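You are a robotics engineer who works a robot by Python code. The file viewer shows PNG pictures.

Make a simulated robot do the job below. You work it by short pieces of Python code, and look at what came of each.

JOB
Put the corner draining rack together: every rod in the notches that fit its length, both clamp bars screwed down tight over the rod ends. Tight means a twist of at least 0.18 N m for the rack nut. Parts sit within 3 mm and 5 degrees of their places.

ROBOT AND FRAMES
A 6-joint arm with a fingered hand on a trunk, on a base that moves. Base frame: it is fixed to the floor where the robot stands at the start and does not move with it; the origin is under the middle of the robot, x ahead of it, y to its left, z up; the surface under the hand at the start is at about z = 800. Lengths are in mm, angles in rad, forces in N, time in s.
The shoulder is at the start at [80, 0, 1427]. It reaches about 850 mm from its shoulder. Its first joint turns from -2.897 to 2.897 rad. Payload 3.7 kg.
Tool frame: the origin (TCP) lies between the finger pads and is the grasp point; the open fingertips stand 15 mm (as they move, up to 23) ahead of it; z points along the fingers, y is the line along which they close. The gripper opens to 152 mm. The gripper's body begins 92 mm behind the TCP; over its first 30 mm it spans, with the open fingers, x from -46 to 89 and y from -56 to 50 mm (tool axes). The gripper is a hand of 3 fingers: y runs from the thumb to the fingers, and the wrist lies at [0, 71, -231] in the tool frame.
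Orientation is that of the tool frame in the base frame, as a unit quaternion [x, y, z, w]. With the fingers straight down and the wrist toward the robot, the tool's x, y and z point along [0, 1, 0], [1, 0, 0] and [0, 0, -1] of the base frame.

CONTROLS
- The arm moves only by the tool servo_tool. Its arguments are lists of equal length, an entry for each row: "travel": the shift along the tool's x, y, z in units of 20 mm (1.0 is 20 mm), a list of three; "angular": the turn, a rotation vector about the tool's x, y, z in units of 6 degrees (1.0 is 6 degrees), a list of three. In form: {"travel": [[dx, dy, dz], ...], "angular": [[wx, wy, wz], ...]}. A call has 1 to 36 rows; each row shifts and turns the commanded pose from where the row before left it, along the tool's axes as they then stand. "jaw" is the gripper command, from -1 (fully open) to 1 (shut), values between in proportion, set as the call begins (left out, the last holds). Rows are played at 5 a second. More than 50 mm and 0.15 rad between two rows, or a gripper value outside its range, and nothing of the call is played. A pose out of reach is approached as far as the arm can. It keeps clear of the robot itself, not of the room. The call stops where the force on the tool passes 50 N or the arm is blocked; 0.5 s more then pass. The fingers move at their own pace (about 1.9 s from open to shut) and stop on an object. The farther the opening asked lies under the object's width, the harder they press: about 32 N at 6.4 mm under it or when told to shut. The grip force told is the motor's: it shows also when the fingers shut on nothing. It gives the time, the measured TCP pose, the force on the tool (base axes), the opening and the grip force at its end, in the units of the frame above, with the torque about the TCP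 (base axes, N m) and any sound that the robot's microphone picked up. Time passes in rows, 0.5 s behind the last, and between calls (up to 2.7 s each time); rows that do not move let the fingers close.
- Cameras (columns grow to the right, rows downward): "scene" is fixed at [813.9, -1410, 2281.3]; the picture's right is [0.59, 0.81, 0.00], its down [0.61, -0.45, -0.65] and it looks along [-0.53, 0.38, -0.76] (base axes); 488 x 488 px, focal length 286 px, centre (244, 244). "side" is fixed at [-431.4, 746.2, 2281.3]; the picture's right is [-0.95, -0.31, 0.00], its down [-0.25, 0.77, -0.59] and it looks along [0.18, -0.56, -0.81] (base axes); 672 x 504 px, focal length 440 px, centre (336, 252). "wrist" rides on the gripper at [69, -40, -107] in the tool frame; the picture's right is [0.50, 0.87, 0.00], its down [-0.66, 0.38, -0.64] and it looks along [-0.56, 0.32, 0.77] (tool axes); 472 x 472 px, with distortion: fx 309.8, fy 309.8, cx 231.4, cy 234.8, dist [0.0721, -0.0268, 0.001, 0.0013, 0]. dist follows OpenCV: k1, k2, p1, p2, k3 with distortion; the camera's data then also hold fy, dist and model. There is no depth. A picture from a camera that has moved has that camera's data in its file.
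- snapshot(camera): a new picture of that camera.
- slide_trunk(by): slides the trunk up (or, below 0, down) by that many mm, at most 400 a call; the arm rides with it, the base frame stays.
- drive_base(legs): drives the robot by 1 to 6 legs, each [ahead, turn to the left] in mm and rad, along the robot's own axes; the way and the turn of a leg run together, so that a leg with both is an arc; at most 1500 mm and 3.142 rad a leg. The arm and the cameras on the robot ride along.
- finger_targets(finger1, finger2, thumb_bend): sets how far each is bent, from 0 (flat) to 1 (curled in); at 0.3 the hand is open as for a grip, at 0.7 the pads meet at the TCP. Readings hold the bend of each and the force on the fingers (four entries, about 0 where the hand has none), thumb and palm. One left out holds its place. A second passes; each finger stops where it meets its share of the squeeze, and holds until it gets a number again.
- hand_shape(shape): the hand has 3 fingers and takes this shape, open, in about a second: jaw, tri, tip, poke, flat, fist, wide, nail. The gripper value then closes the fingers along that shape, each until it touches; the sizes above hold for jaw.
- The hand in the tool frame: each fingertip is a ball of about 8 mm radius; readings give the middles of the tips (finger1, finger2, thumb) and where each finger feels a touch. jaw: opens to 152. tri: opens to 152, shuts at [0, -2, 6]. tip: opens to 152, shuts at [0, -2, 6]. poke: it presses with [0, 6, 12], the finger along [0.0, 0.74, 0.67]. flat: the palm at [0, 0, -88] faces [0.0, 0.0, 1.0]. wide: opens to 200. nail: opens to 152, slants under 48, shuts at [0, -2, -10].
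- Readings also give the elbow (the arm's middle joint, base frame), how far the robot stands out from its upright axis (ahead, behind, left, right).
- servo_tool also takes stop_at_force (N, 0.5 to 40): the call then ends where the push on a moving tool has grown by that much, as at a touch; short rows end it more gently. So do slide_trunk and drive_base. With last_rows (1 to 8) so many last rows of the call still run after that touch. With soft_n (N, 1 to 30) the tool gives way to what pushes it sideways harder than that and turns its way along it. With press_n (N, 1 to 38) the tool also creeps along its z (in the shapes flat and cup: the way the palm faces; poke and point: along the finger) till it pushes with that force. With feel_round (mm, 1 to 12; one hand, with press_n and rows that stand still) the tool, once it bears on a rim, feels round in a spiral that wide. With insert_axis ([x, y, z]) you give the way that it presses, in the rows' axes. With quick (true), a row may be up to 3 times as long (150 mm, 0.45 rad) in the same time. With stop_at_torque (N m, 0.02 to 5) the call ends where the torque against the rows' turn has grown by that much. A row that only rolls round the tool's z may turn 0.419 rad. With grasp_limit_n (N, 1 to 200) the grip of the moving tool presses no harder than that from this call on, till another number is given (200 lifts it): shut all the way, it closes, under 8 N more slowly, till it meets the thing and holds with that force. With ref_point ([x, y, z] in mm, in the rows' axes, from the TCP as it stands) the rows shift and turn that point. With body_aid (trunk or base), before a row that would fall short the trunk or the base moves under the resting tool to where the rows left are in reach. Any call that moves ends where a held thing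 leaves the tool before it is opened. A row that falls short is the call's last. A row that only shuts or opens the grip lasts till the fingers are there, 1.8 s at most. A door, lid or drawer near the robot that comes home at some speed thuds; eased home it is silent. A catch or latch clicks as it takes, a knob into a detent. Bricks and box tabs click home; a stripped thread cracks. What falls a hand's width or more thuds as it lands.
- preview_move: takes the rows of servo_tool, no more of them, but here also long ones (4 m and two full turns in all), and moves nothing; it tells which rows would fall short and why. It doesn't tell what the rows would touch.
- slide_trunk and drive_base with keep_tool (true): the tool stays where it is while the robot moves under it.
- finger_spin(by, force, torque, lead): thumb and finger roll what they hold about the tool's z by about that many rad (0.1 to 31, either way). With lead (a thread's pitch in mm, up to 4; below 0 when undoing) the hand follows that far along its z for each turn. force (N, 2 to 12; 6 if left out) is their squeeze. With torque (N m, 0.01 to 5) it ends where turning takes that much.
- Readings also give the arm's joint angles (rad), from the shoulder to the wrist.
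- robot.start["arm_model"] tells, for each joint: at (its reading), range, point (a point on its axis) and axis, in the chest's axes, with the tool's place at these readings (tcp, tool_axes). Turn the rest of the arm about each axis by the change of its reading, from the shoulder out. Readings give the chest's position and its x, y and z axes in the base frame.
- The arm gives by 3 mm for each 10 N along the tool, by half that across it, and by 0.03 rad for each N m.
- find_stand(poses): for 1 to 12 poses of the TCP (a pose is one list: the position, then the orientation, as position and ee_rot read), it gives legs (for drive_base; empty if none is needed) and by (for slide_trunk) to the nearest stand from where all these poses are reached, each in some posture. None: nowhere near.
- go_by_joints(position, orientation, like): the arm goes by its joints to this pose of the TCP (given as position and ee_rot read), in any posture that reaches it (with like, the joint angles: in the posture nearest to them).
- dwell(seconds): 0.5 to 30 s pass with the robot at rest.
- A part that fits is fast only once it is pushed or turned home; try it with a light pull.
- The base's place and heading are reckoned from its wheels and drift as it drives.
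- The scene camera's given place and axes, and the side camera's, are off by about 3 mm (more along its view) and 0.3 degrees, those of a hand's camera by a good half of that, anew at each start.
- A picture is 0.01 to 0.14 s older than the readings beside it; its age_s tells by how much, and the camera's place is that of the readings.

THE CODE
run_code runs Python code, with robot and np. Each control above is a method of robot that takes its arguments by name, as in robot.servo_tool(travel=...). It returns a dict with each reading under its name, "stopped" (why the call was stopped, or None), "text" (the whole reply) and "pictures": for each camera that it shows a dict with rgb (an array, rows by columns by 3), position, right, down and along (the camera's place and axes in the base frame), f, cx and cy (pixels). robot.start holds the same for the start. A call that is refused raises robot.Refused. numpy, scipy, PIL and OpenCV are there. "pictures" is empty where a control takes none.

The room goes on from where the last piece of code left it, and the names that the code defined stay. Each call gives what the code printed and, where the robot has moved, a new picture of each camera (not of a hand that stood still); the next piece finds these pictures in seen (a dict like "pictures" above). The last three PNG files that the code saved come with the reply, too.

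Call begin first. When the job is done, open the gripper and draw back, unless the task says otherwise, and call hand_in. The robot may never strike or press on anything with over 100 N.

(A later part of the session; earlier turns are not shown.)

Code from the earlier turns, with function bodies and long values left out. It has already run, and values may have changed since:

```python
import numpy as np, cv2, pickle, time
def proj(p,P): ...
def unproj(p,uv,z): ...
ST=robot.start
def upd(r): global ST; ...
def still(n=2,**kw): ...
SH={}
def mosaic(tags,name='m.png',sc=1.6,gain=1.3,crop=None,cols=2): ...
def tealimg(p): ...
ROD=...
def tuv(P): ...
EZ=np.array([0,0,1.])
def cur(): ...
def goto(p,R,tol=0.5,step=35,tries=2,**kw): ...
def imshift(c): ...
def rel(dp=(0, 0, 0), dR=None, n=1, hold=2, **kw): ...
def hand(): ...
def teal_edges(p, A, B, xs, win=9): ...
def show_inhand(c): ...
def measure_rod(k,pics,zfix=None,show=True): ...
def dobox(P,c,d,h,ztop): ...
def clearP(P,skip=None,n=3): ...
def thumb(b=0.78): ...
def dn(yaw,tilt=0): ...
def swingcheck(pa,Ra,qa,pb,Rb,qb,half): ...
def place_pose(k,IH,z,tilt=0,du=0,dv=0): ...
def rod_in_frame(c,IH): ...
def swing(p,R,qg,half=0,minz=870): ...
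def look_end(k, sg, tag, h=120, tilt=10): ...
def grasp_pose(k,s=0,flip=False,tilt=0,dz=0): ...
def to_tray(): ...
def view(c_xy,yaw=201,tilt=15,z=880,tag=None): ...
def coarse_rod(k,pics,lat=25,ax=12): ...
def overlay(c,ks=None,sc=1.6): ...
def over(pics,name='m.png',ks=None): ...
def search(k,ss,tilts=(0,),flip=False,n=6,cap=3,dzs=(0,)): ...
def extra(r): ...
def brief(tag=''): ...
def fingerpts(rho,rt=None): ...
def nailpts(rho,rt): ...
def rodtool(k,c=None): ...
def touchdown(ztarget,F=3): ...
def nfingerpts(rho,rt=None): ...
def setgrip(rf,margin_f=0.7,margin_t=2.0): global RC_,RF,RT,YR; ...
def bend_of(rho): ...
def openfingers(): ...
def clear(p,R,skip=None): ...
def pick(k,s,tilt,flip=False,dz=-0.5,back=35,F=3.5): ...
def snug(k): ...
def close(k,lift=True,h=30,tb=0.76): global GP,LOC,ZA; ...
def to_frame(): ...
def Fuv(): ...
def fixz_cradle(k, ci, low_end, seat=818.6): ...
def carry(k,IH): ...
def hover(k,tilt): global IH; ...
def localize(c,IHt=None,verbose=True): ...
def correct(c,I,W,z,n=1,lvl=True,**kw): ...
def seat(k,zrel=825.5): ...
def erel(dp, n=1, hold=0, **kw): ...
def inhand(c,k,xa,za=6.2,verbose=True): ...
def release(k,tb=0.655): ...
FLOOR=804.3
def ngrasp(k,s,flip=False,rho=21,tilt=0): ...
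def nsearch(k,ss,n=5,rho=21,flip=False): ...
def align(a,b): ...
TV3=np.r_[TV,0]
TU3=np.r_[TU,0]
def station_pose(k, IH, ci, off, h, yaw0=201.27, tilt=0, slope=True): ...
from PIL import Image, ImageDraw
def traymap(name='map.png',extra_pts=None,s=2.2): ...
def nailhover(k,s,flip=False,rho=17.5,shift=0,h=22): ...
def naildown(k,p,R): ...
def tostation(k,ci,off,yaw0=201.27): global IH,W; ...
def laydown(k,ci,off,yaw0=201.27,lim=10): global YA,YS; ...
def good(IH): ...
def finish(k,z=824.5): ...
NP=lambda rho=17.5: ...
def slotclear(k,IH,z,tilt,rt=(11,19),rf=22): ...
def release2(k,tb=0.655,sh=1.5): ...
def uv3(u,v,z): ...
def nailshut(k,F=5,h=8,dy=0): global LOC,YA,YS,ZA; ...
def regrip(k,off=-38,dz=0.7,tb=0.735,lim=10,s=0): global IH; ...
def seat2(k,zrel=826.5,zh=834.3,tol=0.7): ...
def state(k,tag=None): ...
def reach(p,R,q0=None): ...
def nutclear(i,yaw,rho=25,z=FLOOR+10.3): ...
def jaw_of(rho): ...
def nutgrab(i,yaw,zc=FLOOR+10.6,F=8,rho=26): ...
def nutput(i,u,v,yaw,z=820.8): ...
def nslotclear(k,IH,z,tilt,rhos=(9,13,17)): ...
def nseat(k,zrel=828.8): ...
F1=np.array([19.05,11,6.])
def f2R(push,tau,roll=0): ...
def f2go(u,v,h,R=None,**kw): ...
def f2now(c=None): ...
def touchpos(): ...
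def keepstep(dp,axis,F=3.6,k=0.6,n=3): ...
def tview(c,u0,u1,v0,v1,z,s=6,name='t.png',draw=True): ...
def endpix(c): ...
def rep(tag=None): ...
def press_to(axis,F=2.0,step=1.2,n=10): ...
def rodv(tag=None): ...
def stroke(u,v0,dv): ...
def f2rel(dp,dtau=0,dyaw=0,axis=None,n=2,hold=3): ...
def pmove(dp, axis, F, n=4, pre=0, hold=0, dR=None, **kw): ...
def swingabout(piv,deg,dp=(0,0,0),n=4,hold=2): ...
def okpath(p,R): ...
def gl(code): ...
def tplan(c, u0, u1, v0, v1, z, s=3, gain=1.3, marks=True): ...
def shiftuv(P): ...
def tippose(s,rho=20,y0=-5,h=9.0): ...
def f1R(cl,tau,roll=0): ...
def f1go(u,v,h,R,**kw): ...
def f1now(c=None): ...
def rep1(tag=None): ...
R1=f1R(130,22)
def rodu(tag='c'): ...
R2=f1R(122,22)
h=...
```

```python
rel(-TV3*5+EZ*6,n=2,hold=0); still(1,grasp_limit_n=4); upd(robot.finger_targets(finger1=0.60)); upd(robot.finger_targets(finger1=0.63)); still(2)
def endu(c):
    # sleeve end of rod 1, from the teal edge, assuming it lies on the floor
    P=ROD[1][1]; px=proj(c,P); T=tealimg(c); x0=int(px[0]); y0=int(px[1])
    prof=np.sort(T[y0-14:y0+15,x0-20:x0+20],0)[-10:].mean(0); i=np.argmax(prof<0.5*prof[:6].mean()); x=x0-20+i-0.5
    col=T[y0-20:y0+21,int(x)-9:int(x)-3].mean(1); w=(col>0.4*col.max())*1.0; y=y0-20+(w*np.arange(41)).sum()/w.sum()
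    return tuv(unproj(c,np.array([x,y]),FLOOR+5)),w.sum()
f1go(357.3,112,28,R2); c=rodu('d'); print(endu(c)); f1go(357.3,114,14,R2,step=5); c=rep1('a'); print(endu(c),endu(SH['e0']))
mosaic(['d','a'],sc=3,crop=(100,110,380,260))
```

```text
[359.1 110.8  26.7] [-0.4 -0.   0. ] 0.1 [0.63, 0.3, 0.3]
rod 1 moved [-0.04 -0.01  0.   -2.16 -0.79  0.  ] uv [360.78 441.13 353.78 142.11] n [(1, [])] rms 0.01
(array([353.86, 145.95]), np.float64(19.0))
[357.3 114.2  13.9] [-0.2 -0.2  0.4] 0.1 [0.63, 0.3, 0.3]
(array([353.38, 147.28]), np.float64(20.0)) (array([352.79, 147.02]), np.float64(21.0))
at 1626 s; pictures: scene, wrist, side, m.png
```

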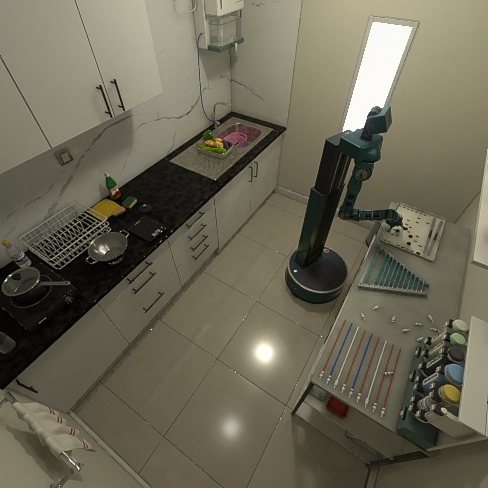

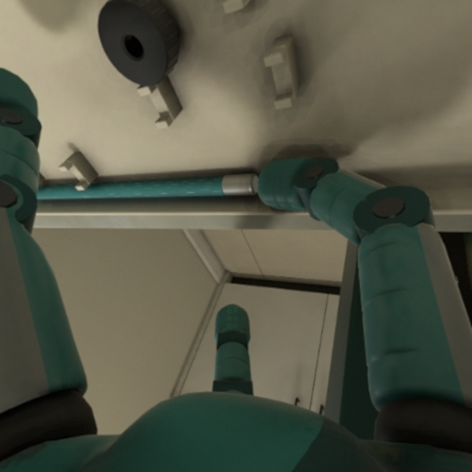

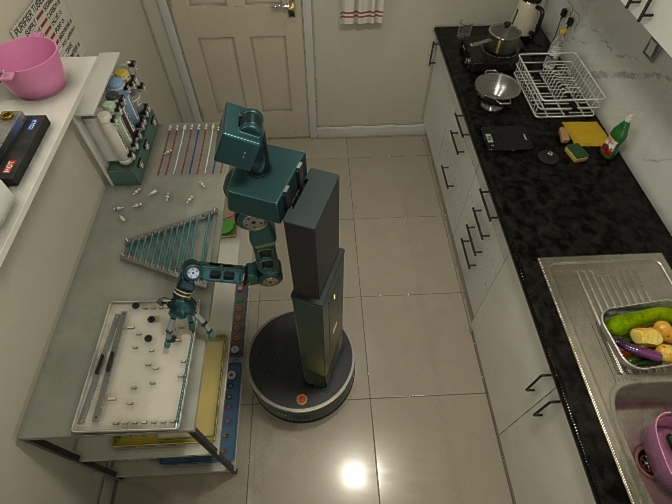

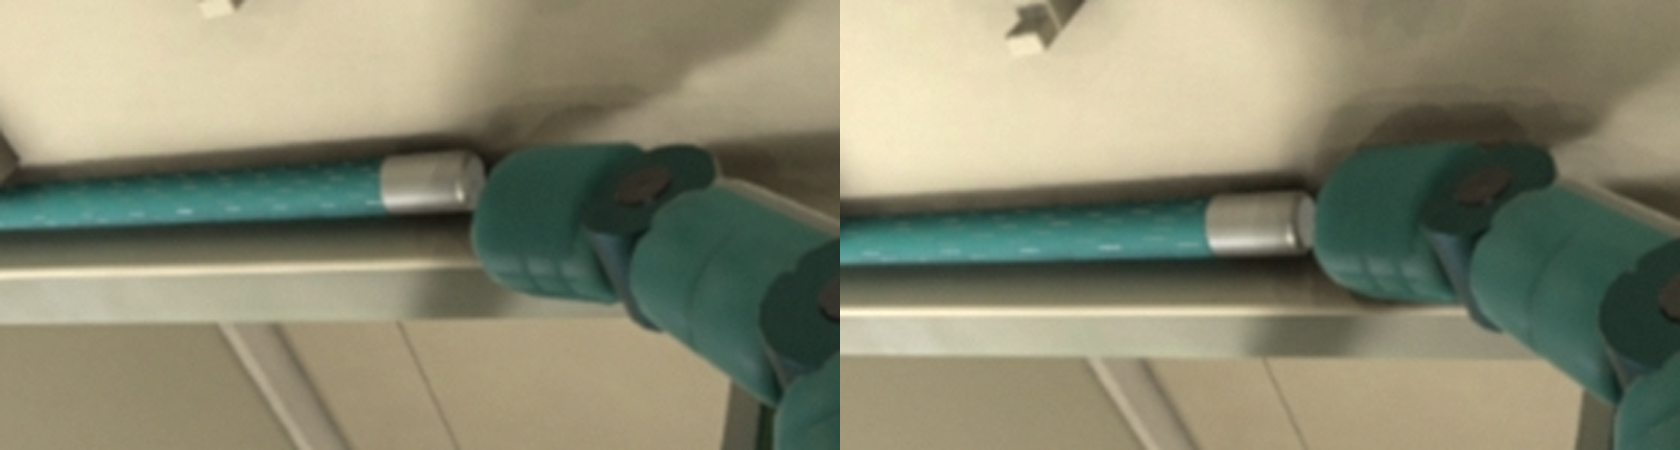

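```python
c=SH['d']
Image.fromarray(np.hstack([tplan(c,335,440,90,250,818.5,5),tplan(c,335,440,90,250,809.3,5)])).save('a.png')
Image.fromarray(np.hstack([tplan(SH['v3'],335,440,90,250,818.5,5),tplan(SH['v3'],335,440,90,250,809.3,5)])).save('b.png')
```

```text
at 1626 s; pictures: a.png, b.png
```

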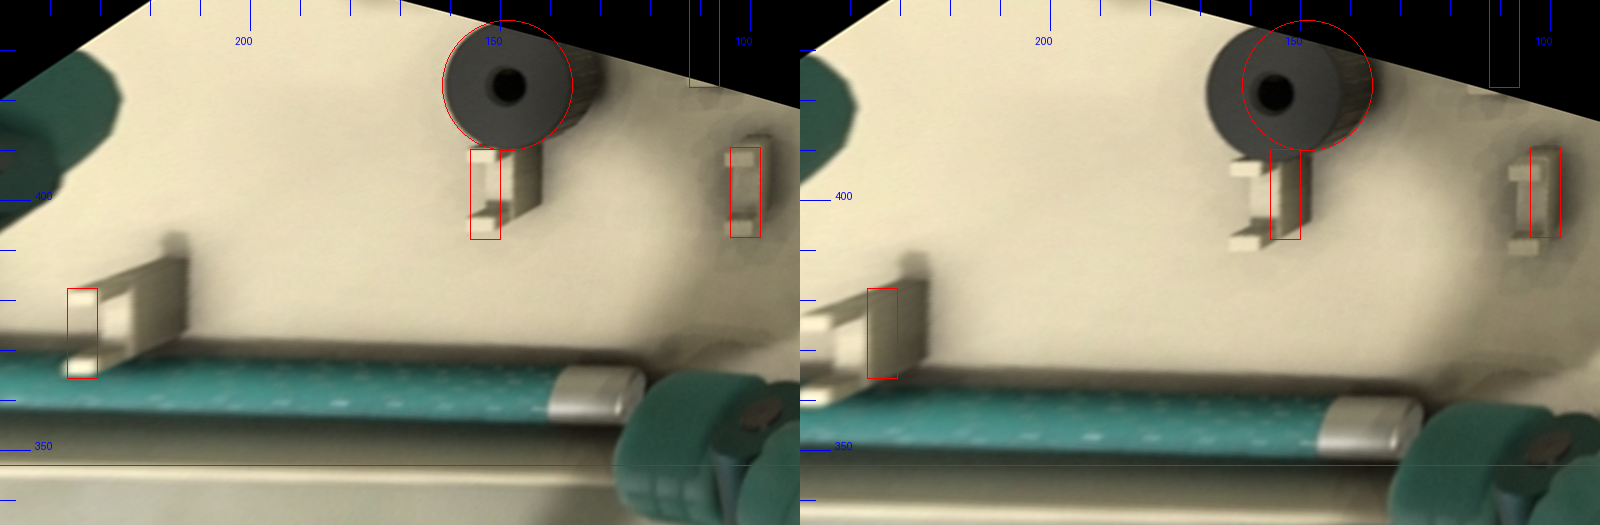

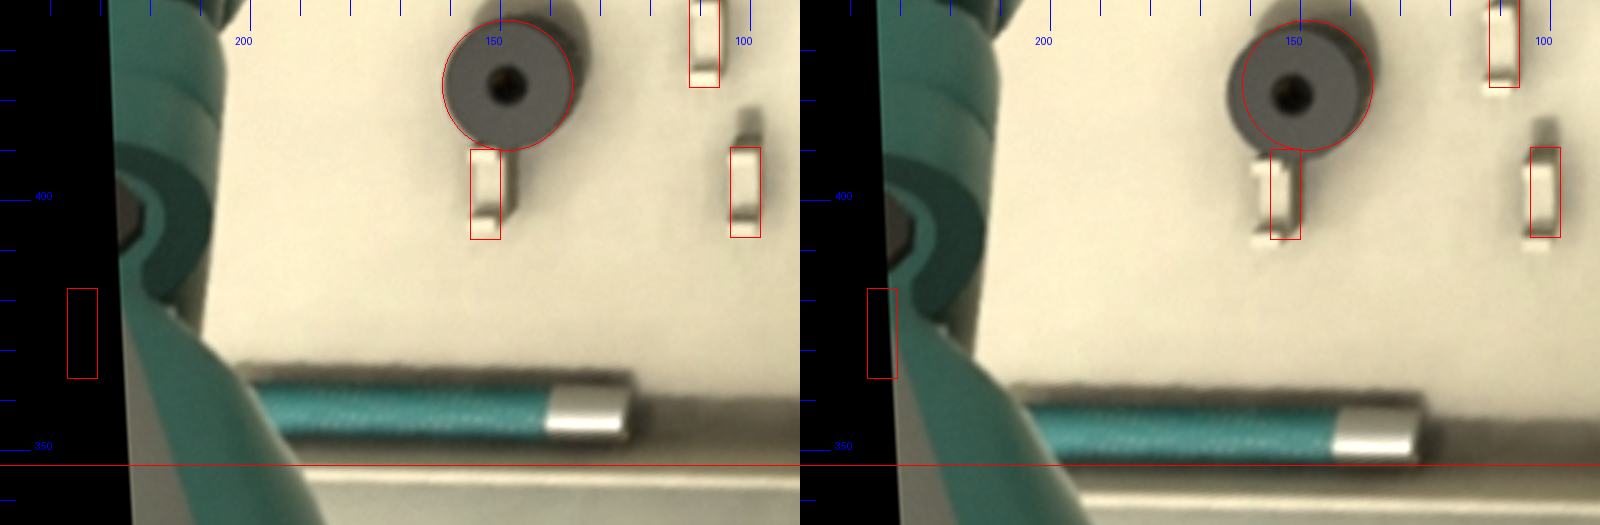

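```python
ROD[1]=np.array([uv3(359,442.3,FLOOR+5),uv3(354,143.3,FLOOR+5)])
erel((0,0,14),n=2,hold=0); still(1,grasp_limit_n=20); upd(robot.finger_targets(finger1=0.63))
for j in range(2):
    f1go(355.4,160,27,R1); f1go(355.4,160,20.5,R1,step=2,stop_at_force=2)
    pmove((0,0,0),-EZ,5,n=1,hold=6); rep1('a%d'%j)
    pmove(TU3*3.6-EZ*0.3,-EZ,5,n=6,hold=1); rep1('b%d'%j)
    erel((0,0,8),n=1,hold=1); rodu('c%d'%j)
f1go(357.3,112,28,R2); c=rodu('d'); print(endu(c))
mosaic(['d'],sc=3,crop=(100,110,380,260),cols=1)
```

```text
>> touch: [[17.8, 10.6, 15.4], -, -]
[355.6 159.5  16.6] [0.2 0.3 3.8] 6.6 [0.64, 0.3, 0.3]
   touch 0 [353.87 163.8    8.36] ff [6.6, 0.1, 0.1, 0.0, 0.0, 0.0]
  >> touch: [[16.3, 12.2, 13.1], -, -]
[358.9 159.6  16.2] [0.2 0.3 3.8] 4.2 [0.63, 0.3, 0.3]
   touch 0 [355.25 162.94  10.26] ff [4.2, 0.0, 0.0, 0.0, 0.0, 0.1]
[358.9 159.5  22. ] [0.2 0.3 3.8] 0.0 [0.62, 0.3, 0.3]
rod 1 moved [ 0.36  0.17 -0.    2.09  0.75 -0.  ] uv [359.39 442.33 356.22 143.24] n [(1, [])] rms 0.01
  >> touch: [[17.1, 8.9, 15.0], -, -]
[356.5 160.   17.2] [-0.2  0.1  3.1] 7.0 [0.64, 0.3, 0.3]
   touch 0 [355.47 165.89   9.83] ff [7.0, 0.1, 0.0, 0.0, 0.1, 0.1]
  >> touch: [[16.0, 11.4, 15.7], -, -]
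[359.4 159.1  18.8] [-0.2  0.1  3.1] 3.6 [0.63, 0.3, 0.3]
   touch 0 [355.75 164.01  10.68] ff [3.6, 0.0, 0.0, 0.1, 0.0, 0.1]
[359.4 159.3  25.6] [-0.2  0.1  3.1] 0.1 [0.63, 0.3, 0.3]
rod 1 moved [ 1.76  0.65 -0.   -1.58 -0.59  0.  ] uv [361.27 442.29 354.53 143.27] n [(3, [])] rms 0.01
[357.2 111.7  28.5] [-0.2  0.2  0.2] 0.1 [0.63, 0.3, 0.3]
rod 1 moved [ 0.    0.    0.    0.13  0.05 -0.  ] uv [361.28 442.29 354.67 143.27] n [(1, [])] rms 0.00
(array([354.57, 146.89]), np.float64(20.0))
at 1647 s; pictures: scene, wrist, side, m.png
```

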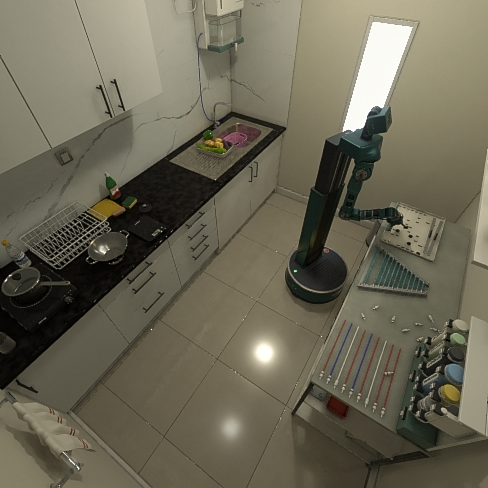

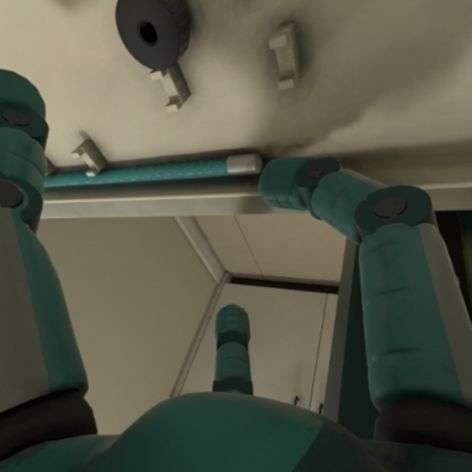

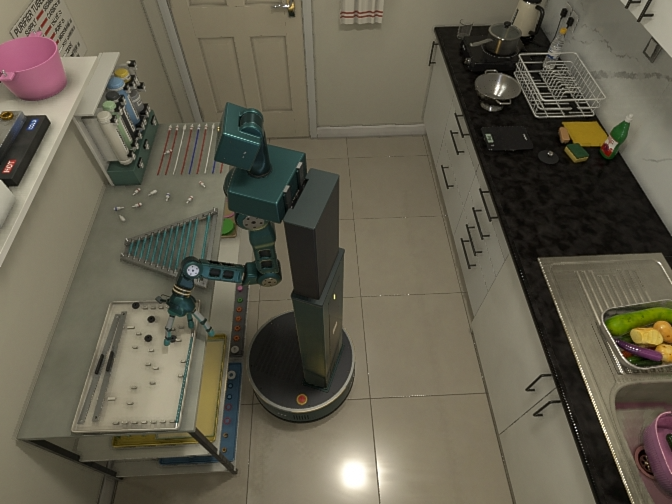

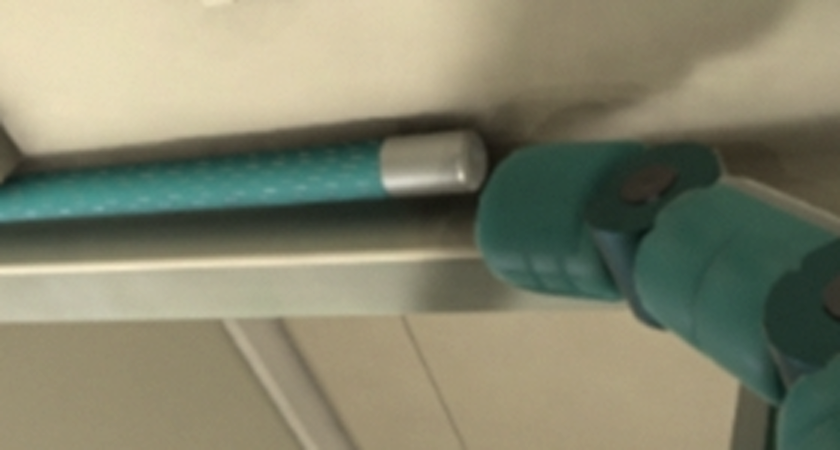

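```python
def endrel(c,dz=-3.0):
    P=ROD[1][1]; px=proj(c,P); T=tealimg(c); x0=int(px[0]); y0=int(px[1])
    prof=np.sort(T[y0-14:y0+15,x0-20:x0+20],0)[-10:].mean(0); i=np.argmax(prof<0.5*prof[:6].mean()); x=x0-20+i-0.5
    col=T[y0-20:y0+21,int(x)-9:int(x)-3].mean(1); w=np.clip((col/col.max()-0.25)/0.3,0,1); y=y0-20+(w*np.arange(41)).sum()/w.sum()
    p,R=c['pose']; Bc=p+R@F1; Q=unproj(c,np.array([x-6,y]),Bc[2]+dz); return np.round(tuv(Q)-tuv(Bc),1),x,round(y,1)
still(1,grasp_limit_n=4); upd(robot.finger_targets(finger1=0.63))
f1go(357,115.8,13,R2,step=5); f1go(357,115.8,9.3,R2,step=2)
for i in range(5):
    c=rep1('e0'); print(endrel(c))
    if ST['finger forces'][0]>0.5: break
    rel(-EZ*0.5,hold=3)
mosaic(['e0'],sc=4,crop=(180,130,380,250),cols=1)
```

```text
[356.4 116.2   9.5] [0.2 0.2 0. ] 0.1 [0.63, 0.3, 0.3]
(array([-0.7, 32.8]), np.float64(221.5), np.float64(189.2))
  >> touch: [[16.9, 9.1, 15.7], -, -]
[357.  116.5   9.1] [-0.3  0.4  0.5] 0.5 [0.63, 0.3, 0.3]
   touch 0 [356.43 122.74   1.18] ff [0.5, 0.1, 0.0, 0.0, 0.0, 0.0]
(array([-1.3, 33.1]), np.float64(221.5), np.float64(190.2))
  >> touch: [[17.8, 8.4, 15.6], -, -]
[357.  116.6   9.1] [ 0.2 -0.3  0.7] 0.3 [0.63, 0.3, 0.3]
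   touch 0 [357.5  122.6    1.08] ff [0.3, 0.0, 0.0, 0.0, 0.1, 0.1]
(array([-1., 33.]), np.float64(221.5), np.float64(189.8))
  >> touch: [[17.0, 9.4, 15.0], -, -]
[357.1 116.3   8.6] [ 0.3 -0.2  1.2] 1.7 [0.63, 0.3, 0.3]
   touch 0 [356.42 122.09   1.22] ff [1.7, 0.1, 0.0, 0.0, 0.0, 0.0]
(array([-1.6, 33.8]), np.float64(220.5), np.float64(190.9))
at 1655 s; pictures: scene, wrist, side, m.png
```

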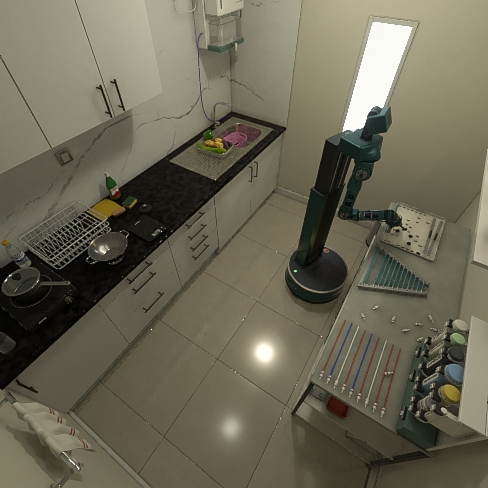

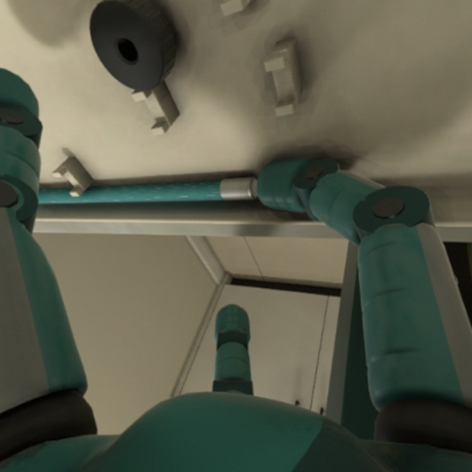

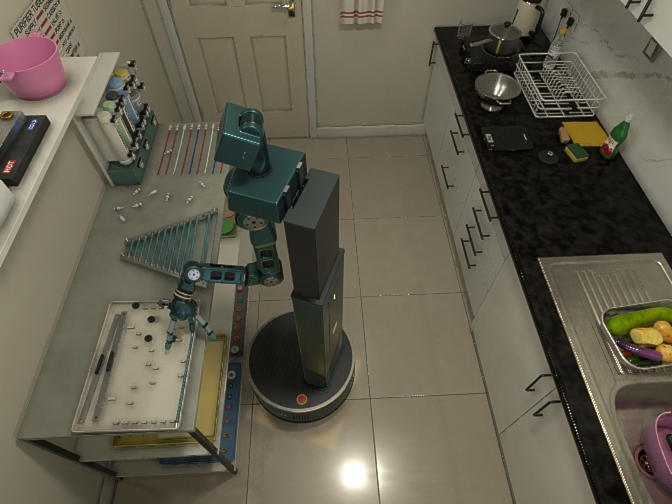

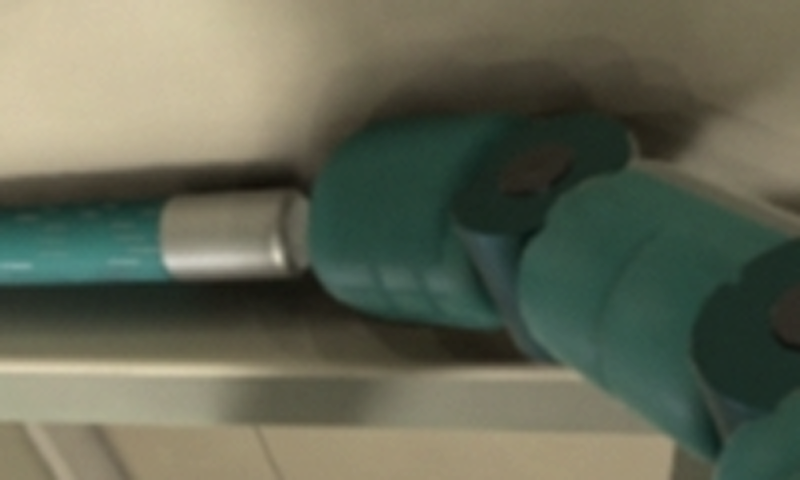

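```python
rel(-TU3*0.3,hold=1)
r=upd(robot.finger_targets(finger1=0.675)); still(3)
for i in range(3): still(2); c=rep1('e%d'%(i+1)); print(ST['fingertips'][0],ST['touch'] if 'touch' in ST else '')
mosaic(['e0','e2'],sc=4,crop=(180,130,380,250))
```

```text
>> touch: [[16.8, 9.3, 14.7], -, -]
[356.5 116.    7.9] [-0.   0.1  0.1] 0.1 [0.65, 0.3, 0.3]
[16.3, 8.8, 6.0] [[16.8, 9.3, 14.7], None, None]
[356.5 116.    7.9] [0.1 0.2 0.1] 0.1 [0.65, 0.3, 0.3]
[16.3, 8.8, 6.0] [[16.8, 9.3, 14.7], None, None]
[356.5 116.    7.9] [-0.2  0.5 -0. ] 0.1 [0.65, 0.3, 0.3]
[16.3, 8.8, 6.0] [[16.8, 9.3, 14.7], None, None]
at 1659 s; pictures: scene, wrist, side, m.png
```

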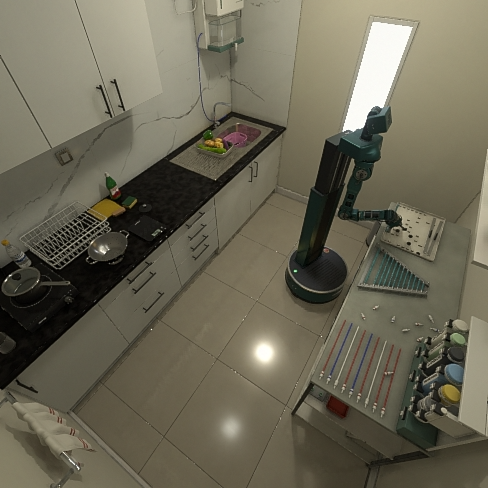

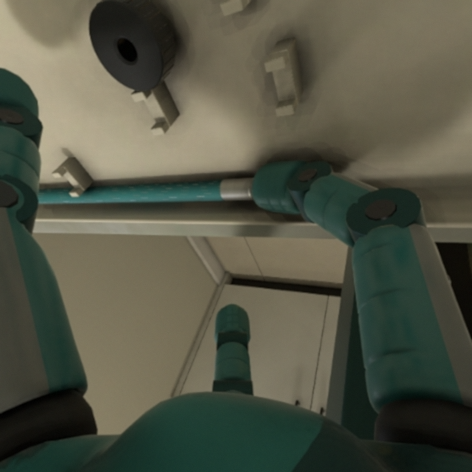

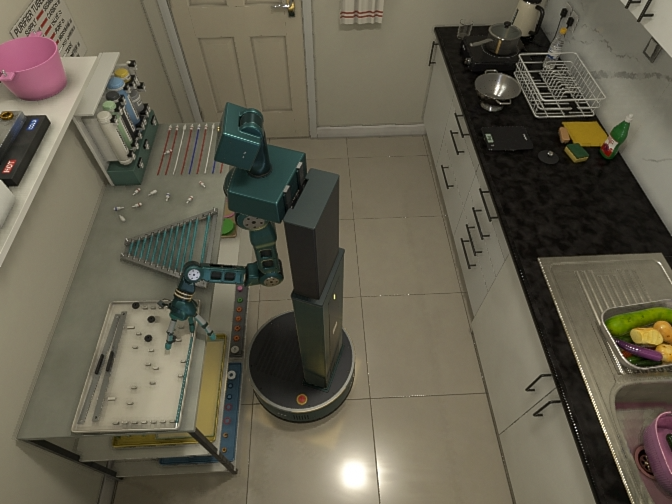

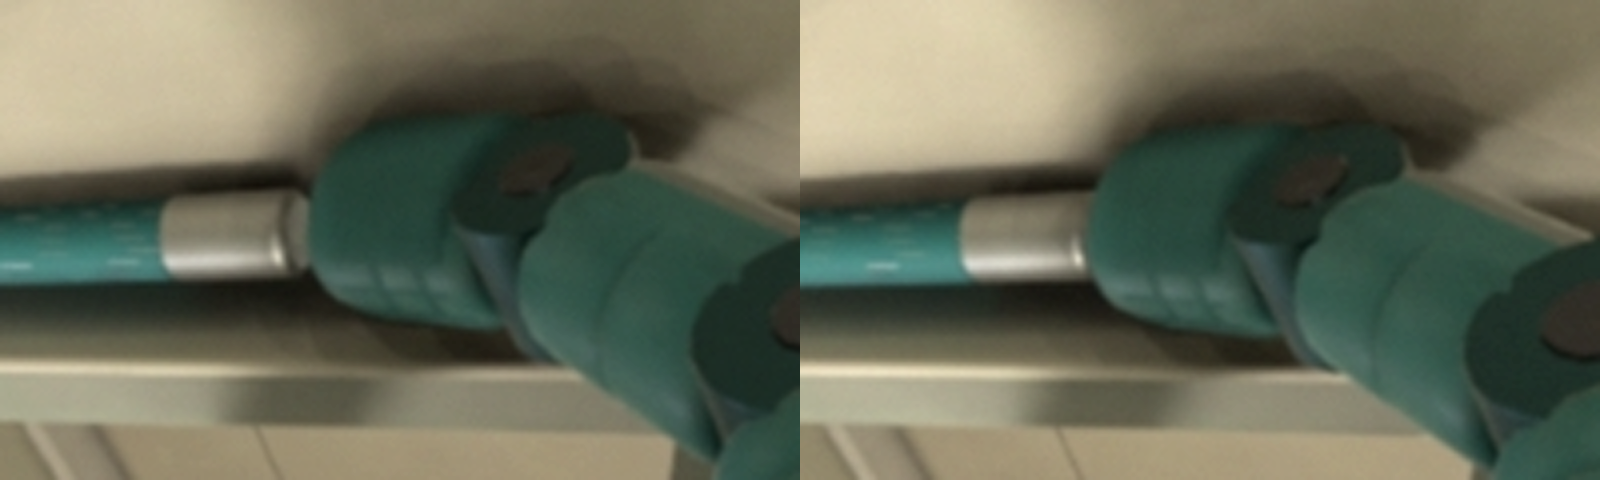

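```python
r=upd(robot.finger_targets(finger1=0.68)); still(3)
for i in range(4): still(2); c=rep1('e%d'%(min(i+1,3))); print(ST['fingertips'][0])
mosaic(['e0','e2'],sc=4,crop=(180,130,380,250))
```

```text
>> touch: [[8.4, 3.3, 9.0], -, -]
  >> touch: [[8.6, 3.6, 9.6], -, -]
[356.8 116.3   7.3] [-0.  -0.7 -0.2] 0.8 [0.66, 0.3, 0.3]
   touch 0 [355.54 129.41   8.83] ff [0.8, 0.1, 0.0, 0.0, 0.1, 0.0]
[15.0, 7.8, 6.1]
  >> touch: [[8.8, 4.2, 8.3], -, -]
[356.8 116.3   7.3] [-0.  -0.9 -0.5] 0.8 [0.66, 0.3, 0.3]
   touch 0 [355.32 128.45   9.85] ff [0.8, 0.0, 0.1, 0.0, 0.1, 0.0]
[15.0, 7.8, 6.1]
  >> touch: [[9.5, 4.9, 9.3], -, -]
[356.8 116.3   7.3] [ 0.4 -0.9 -0.2] 0.8 [0.66, 0.3, 0.3]
   touch 0 [355.14 127.88   8.57] ff [0.8, 0.1, 0.0, 0.0, 0.0, 0.1]
[15.0, 7.8, 6.1]
  >> touch: [[9.1, 3.7, 9.7], -, -]
[356.8 116.3   7.3] [ 0.2 -0.9  0.1] 0.9 [0.66, 0.3, 0.3]
   touch 0 [355.78 129.04   8.55] ff [0.9, 0.1, 0.0, 0.0, 0.0, 0.0]
[15.0, 7.8, 6.1]
at 1663 s; pictures: scene, wrist, side, m.png
```

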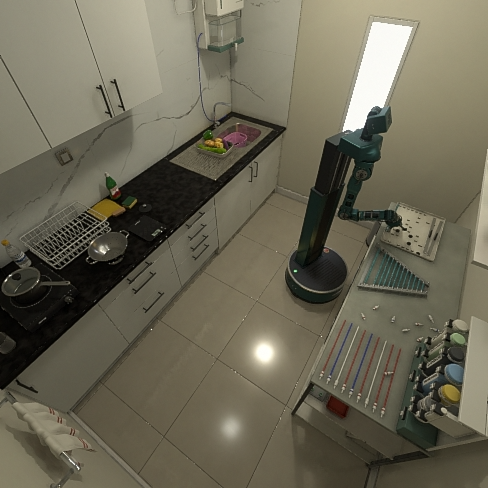

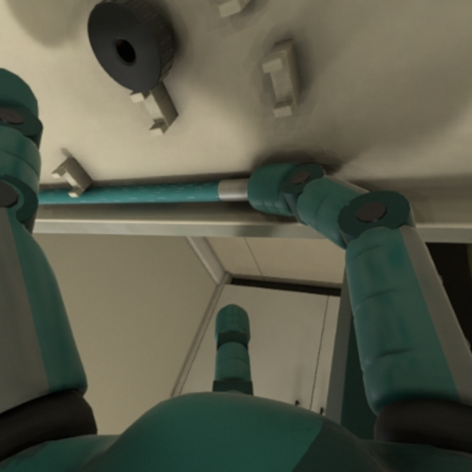

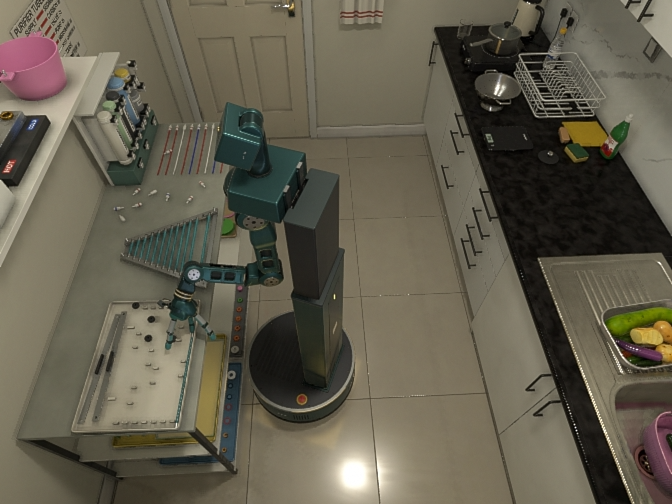

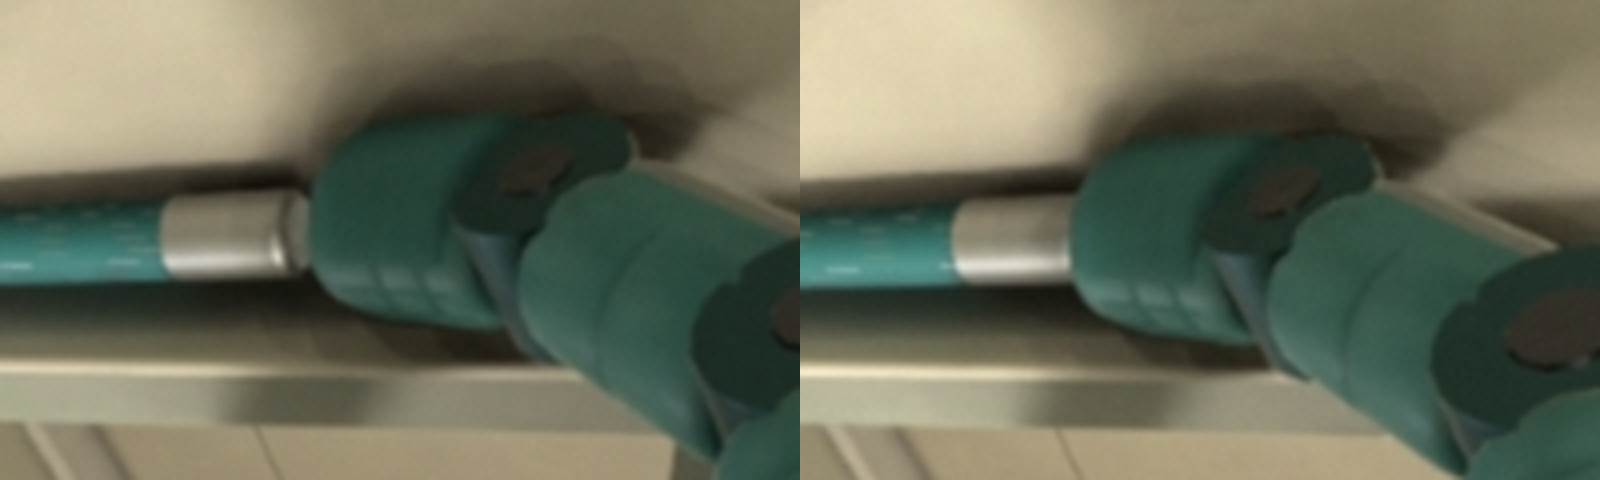

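```python
rel(-EZ*0.5,hold=3); rep1(); print(ST['touch'],ST['fingertips'][0])
still(1,grasp_limit_n=8); r=upd(robot.finger_targets(finger1=0.69)); still(3); rep1('e0'); print(ST['fingertips'][0])
for i in range(3):
    rel(EZ*2+TV3*0.1,n=2,hold=2); rep1('e%d'%(i+1)); print(ST['fingertips'][0])
mosaic(['e0','e1','e2','e3'],sc=4,crop=(180,130,380,250))
```

```text
>> touch: [[7.7, 4.8, 9.9], -, -]
[356.6 115.5   7.2] [ 0.6 -1.   0.8] 2.0 [0.66, 0.3, 0.3]
   touch 0 [353.81 128.7    8.45] ff [2.0, 0.1, 0.0, 0.1, 0.1, 0.0]
[[7.7, 4.8, 9.9], None, None] [13.2, 7.6, 7.0]
  >> touch: [[9.6, 4.3, 10.6], -, -]
  >> touch: [[9.4, 4.0, 13.4], -, -]
[357.1 114.6   7.6] [ 0.  -3.6  2.5] 5.6 [0.66, 0.3, 0.3]
   touch 0 [355.77 128.35   5.2 ] ff [5.6, 0.0, 0.1, 0.0, 0.0, 0.0]
[11.5, 6.7, 8.5]
  >> touch: [[8.9, 2.9, 10.9], -, -]
[357.4 114.9   8.1] [ 0.1 -2.7  0.4] 2.5 [0.65, 0.3, 0.3]
   touch 0 [356.78 128.77   8.35] ff [2.5, 0.0, 0.0, 0.0, 0.0, 0.1]
[12.9, 8.2, 8.5]
  >> touch: [[9.8, 4.1, 11.1], -, -]
[356.3 115.8  10.3] [-0.1 -1.5 -0.2] 1.4 [0.64, 0.3, 0.3]
   touch 0 [355.3  128.38   9.89] ff [1.4, 0.0, 0.0, 0.1, 0.0, 0.0]
[14.7, 9.1, 9.0]
  >> touch: [[11.5, 4.9, 14.3], -, -]
[357.1 117.1  13.6] [-0.3 -0.8 -0.3] 1.1 [0.63, 0.3, 0.3]
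   touch 0 [356.31 129.15   9.58] ff [1.1, 0.1, 0.1, 0.0, 0.1, 0.0]
[15.8, 9.0, 9.4]
at 1668 s; pictures: scene, wrist, side, m.png
```

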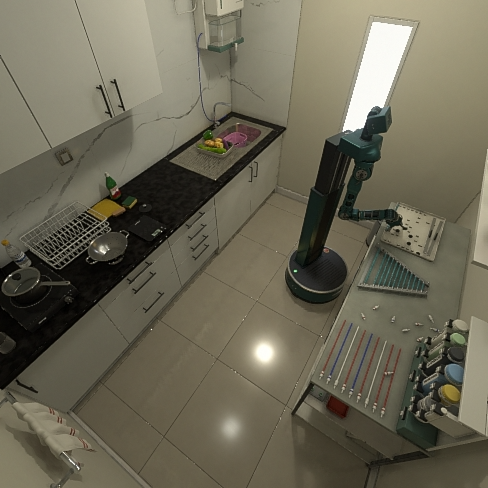

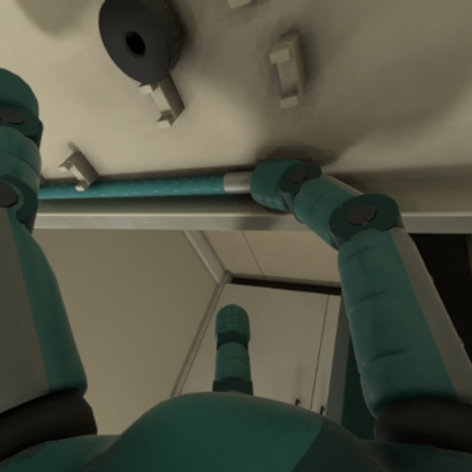

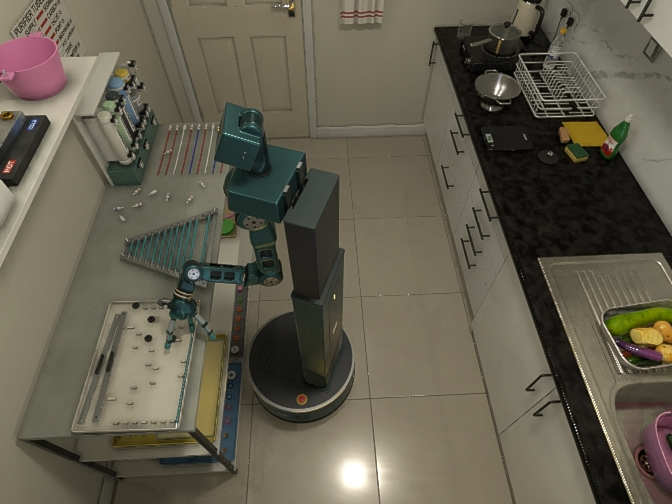

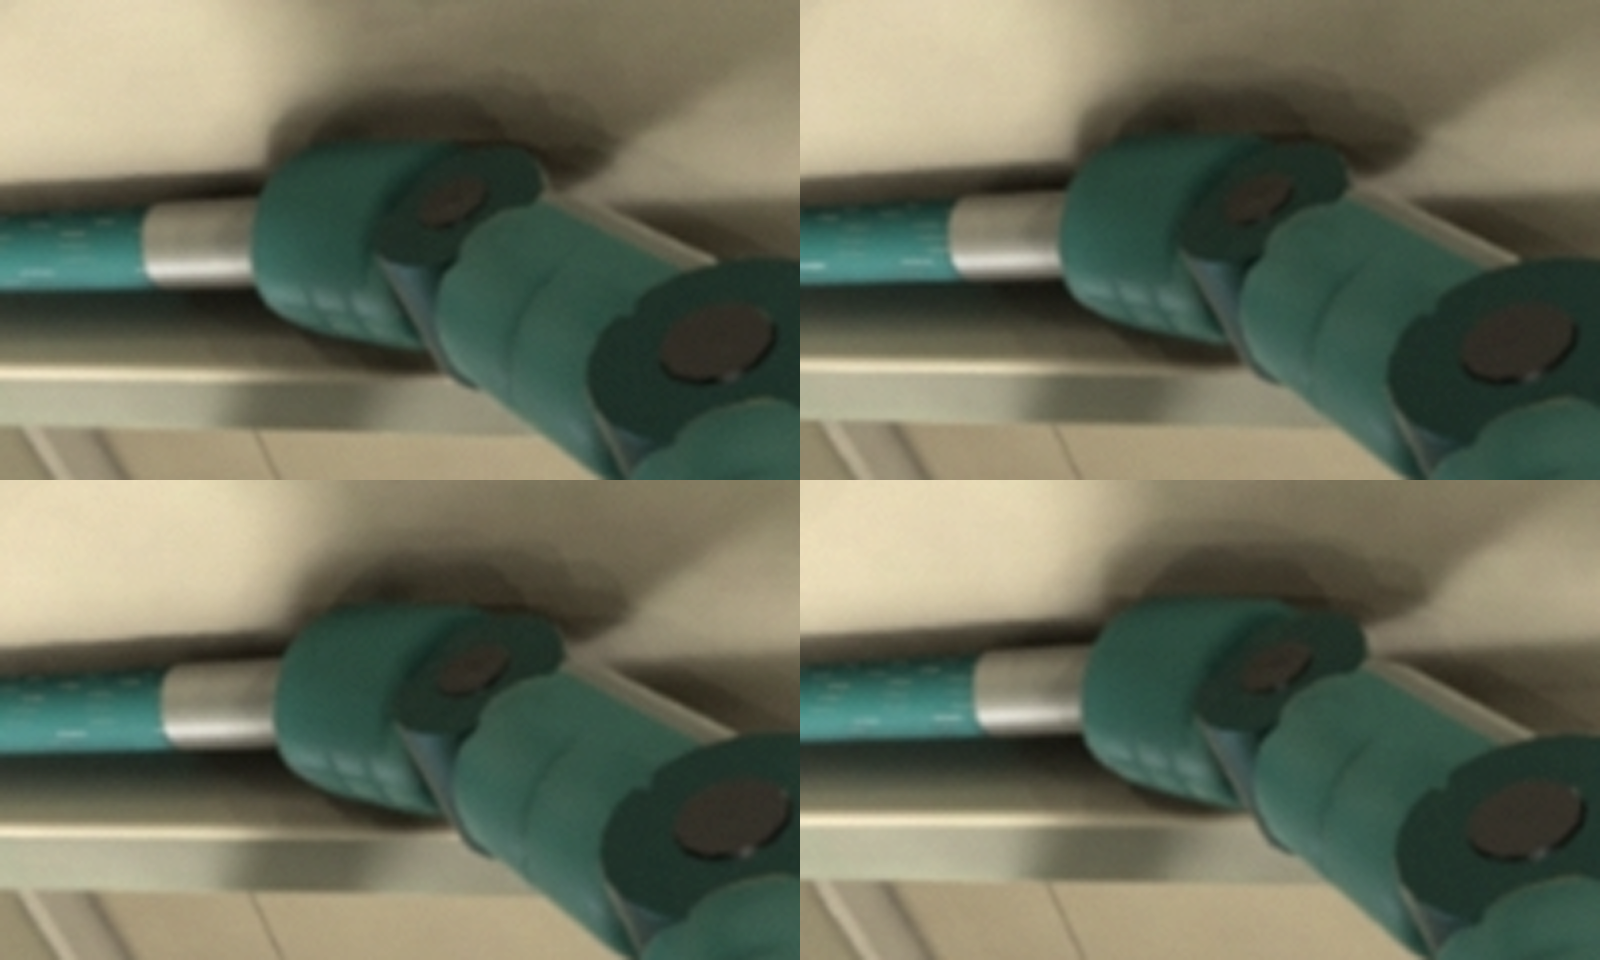

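```python
rel(-EZ*3.6,n=3,hold=3); rep1('e0'); print(ST['fingertips'][0])
for i in range(4):
    if Fuv()[2]<0.55: break
    rel(EZ*0.5,hold=3); rep1('e0'); print(ST['fingertips'][0])
r=upd(robot.finger_targets(finger1=0.69)); still(3); rep1('e1'); print(ST['fingertips'][0])
for i in range(2):
    rel(EZ*2+TV3*0.1,n=2,hold=2); rep1('e%d'%(i+2)); print(ST['fingertips'][0])
mosaic(['e0','e1','e2','e3'],sc=4,crop=(180,130,380,250))
```

```text
>> touch: [[11.5, 6.4, 16.6], -, -]
[356.7 115.5  10.2] [ 0.6 -2.7  2.9] 4.6 [0.64, 0.3, 0.3]
   touch 0 [354.64 127.53   3.73] ff [4.6, 0.1, 0.1, 0.1, 0.0, 0.0]
[14.3, 7.9, 9.0]
  >> touch: [[11.9, 6.1, 15.4], -, -]
[356.1 116.1  10.3] [-0.  -2.4  2. ] 3.7 [0.64, 0.3, 0.3]
   touch 0 [354.65 127.53   4.88] ff [3.7, 0.1, 0.0, 0.0, 0.0, 0.2]
[14.8, 9.5, 10.5]
  >> touch: [[11.9, 5.2, 15.7], -, -]
[355.5 116.2  10.6] [ 0.5 -1.8  1.1] 3.0 [0.64, 0.3, 0.3]
   touch 0 [354.74 128.35   5.09] ff [3.0, 0.0, 0.0, 0.0, 0.0, 0.0]
[14.8, 9.5, 10.5]
  >> touch: [[12.1, 5.0, 15.0], -, -]
[356.4 115.5  11.5] [ 0.1 -1.2  0.6] 1.7 [0.63, 0.3, 0.3]
   touch 0 [355.95 127.37   6.57] ff [1.7, 0.0, 0.1, 0.1, 0.0, 0.1]
[14.8, 9.5, 10.5]
  >> touch: [[12.3, 4.4, 14.2], -, -]
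[356.5 115.5  11.5] [-0.1 -1.3  1.2] 1.7 [0.63, 0.3, 0.3]
   touch 0 [356.66 127.28   7.35] ff [1.7, 0.0, 0.0, 0.0, 0.1, 0.1]
[14.8, 9.5, 10.5]
  >> touch: [[10.0, 3.8, 12.9], -, -]
[356.9 115.9  12.2] [ 0.  -3.2  0.1] 3.2 [0.64, 0.3, 0.3]
   touch 0 [356.12 129.21  10.14] ff [3.2, 0.0, 0.0, 0.0, 0.0, 0.0]
[14.3, 7.9, 10.6]
  >> touch: [[10.6, 4.0, 13.6], -, -]
[355.9 115.7  13.7] [-0.4 -2.8 -0.6] 3.1 [0.64, 0.3, 0.3]
   touch 0 [355.29 128.73  10.7 ] ff [3.1, 0.0, 0.0, 0.0, 0.0, 0.0]
[14.3, 7.9, 10.6]
  >> touch: [[9.1, 4.1, 13.1], -, -]
[356.6 115.8  15. ] [-0.2 -3.1 -0.5] 3.1 [0.64, 0.3, 0.3]
   touch 0 [355.04 129.64  12.97] ff [3.1, 0.0, 0.1, 0.1, 0.0, 0.0]
[14.3, 7.9, 10.6]
at 1677 s; pictures: scene, wrist, side, m.png
```

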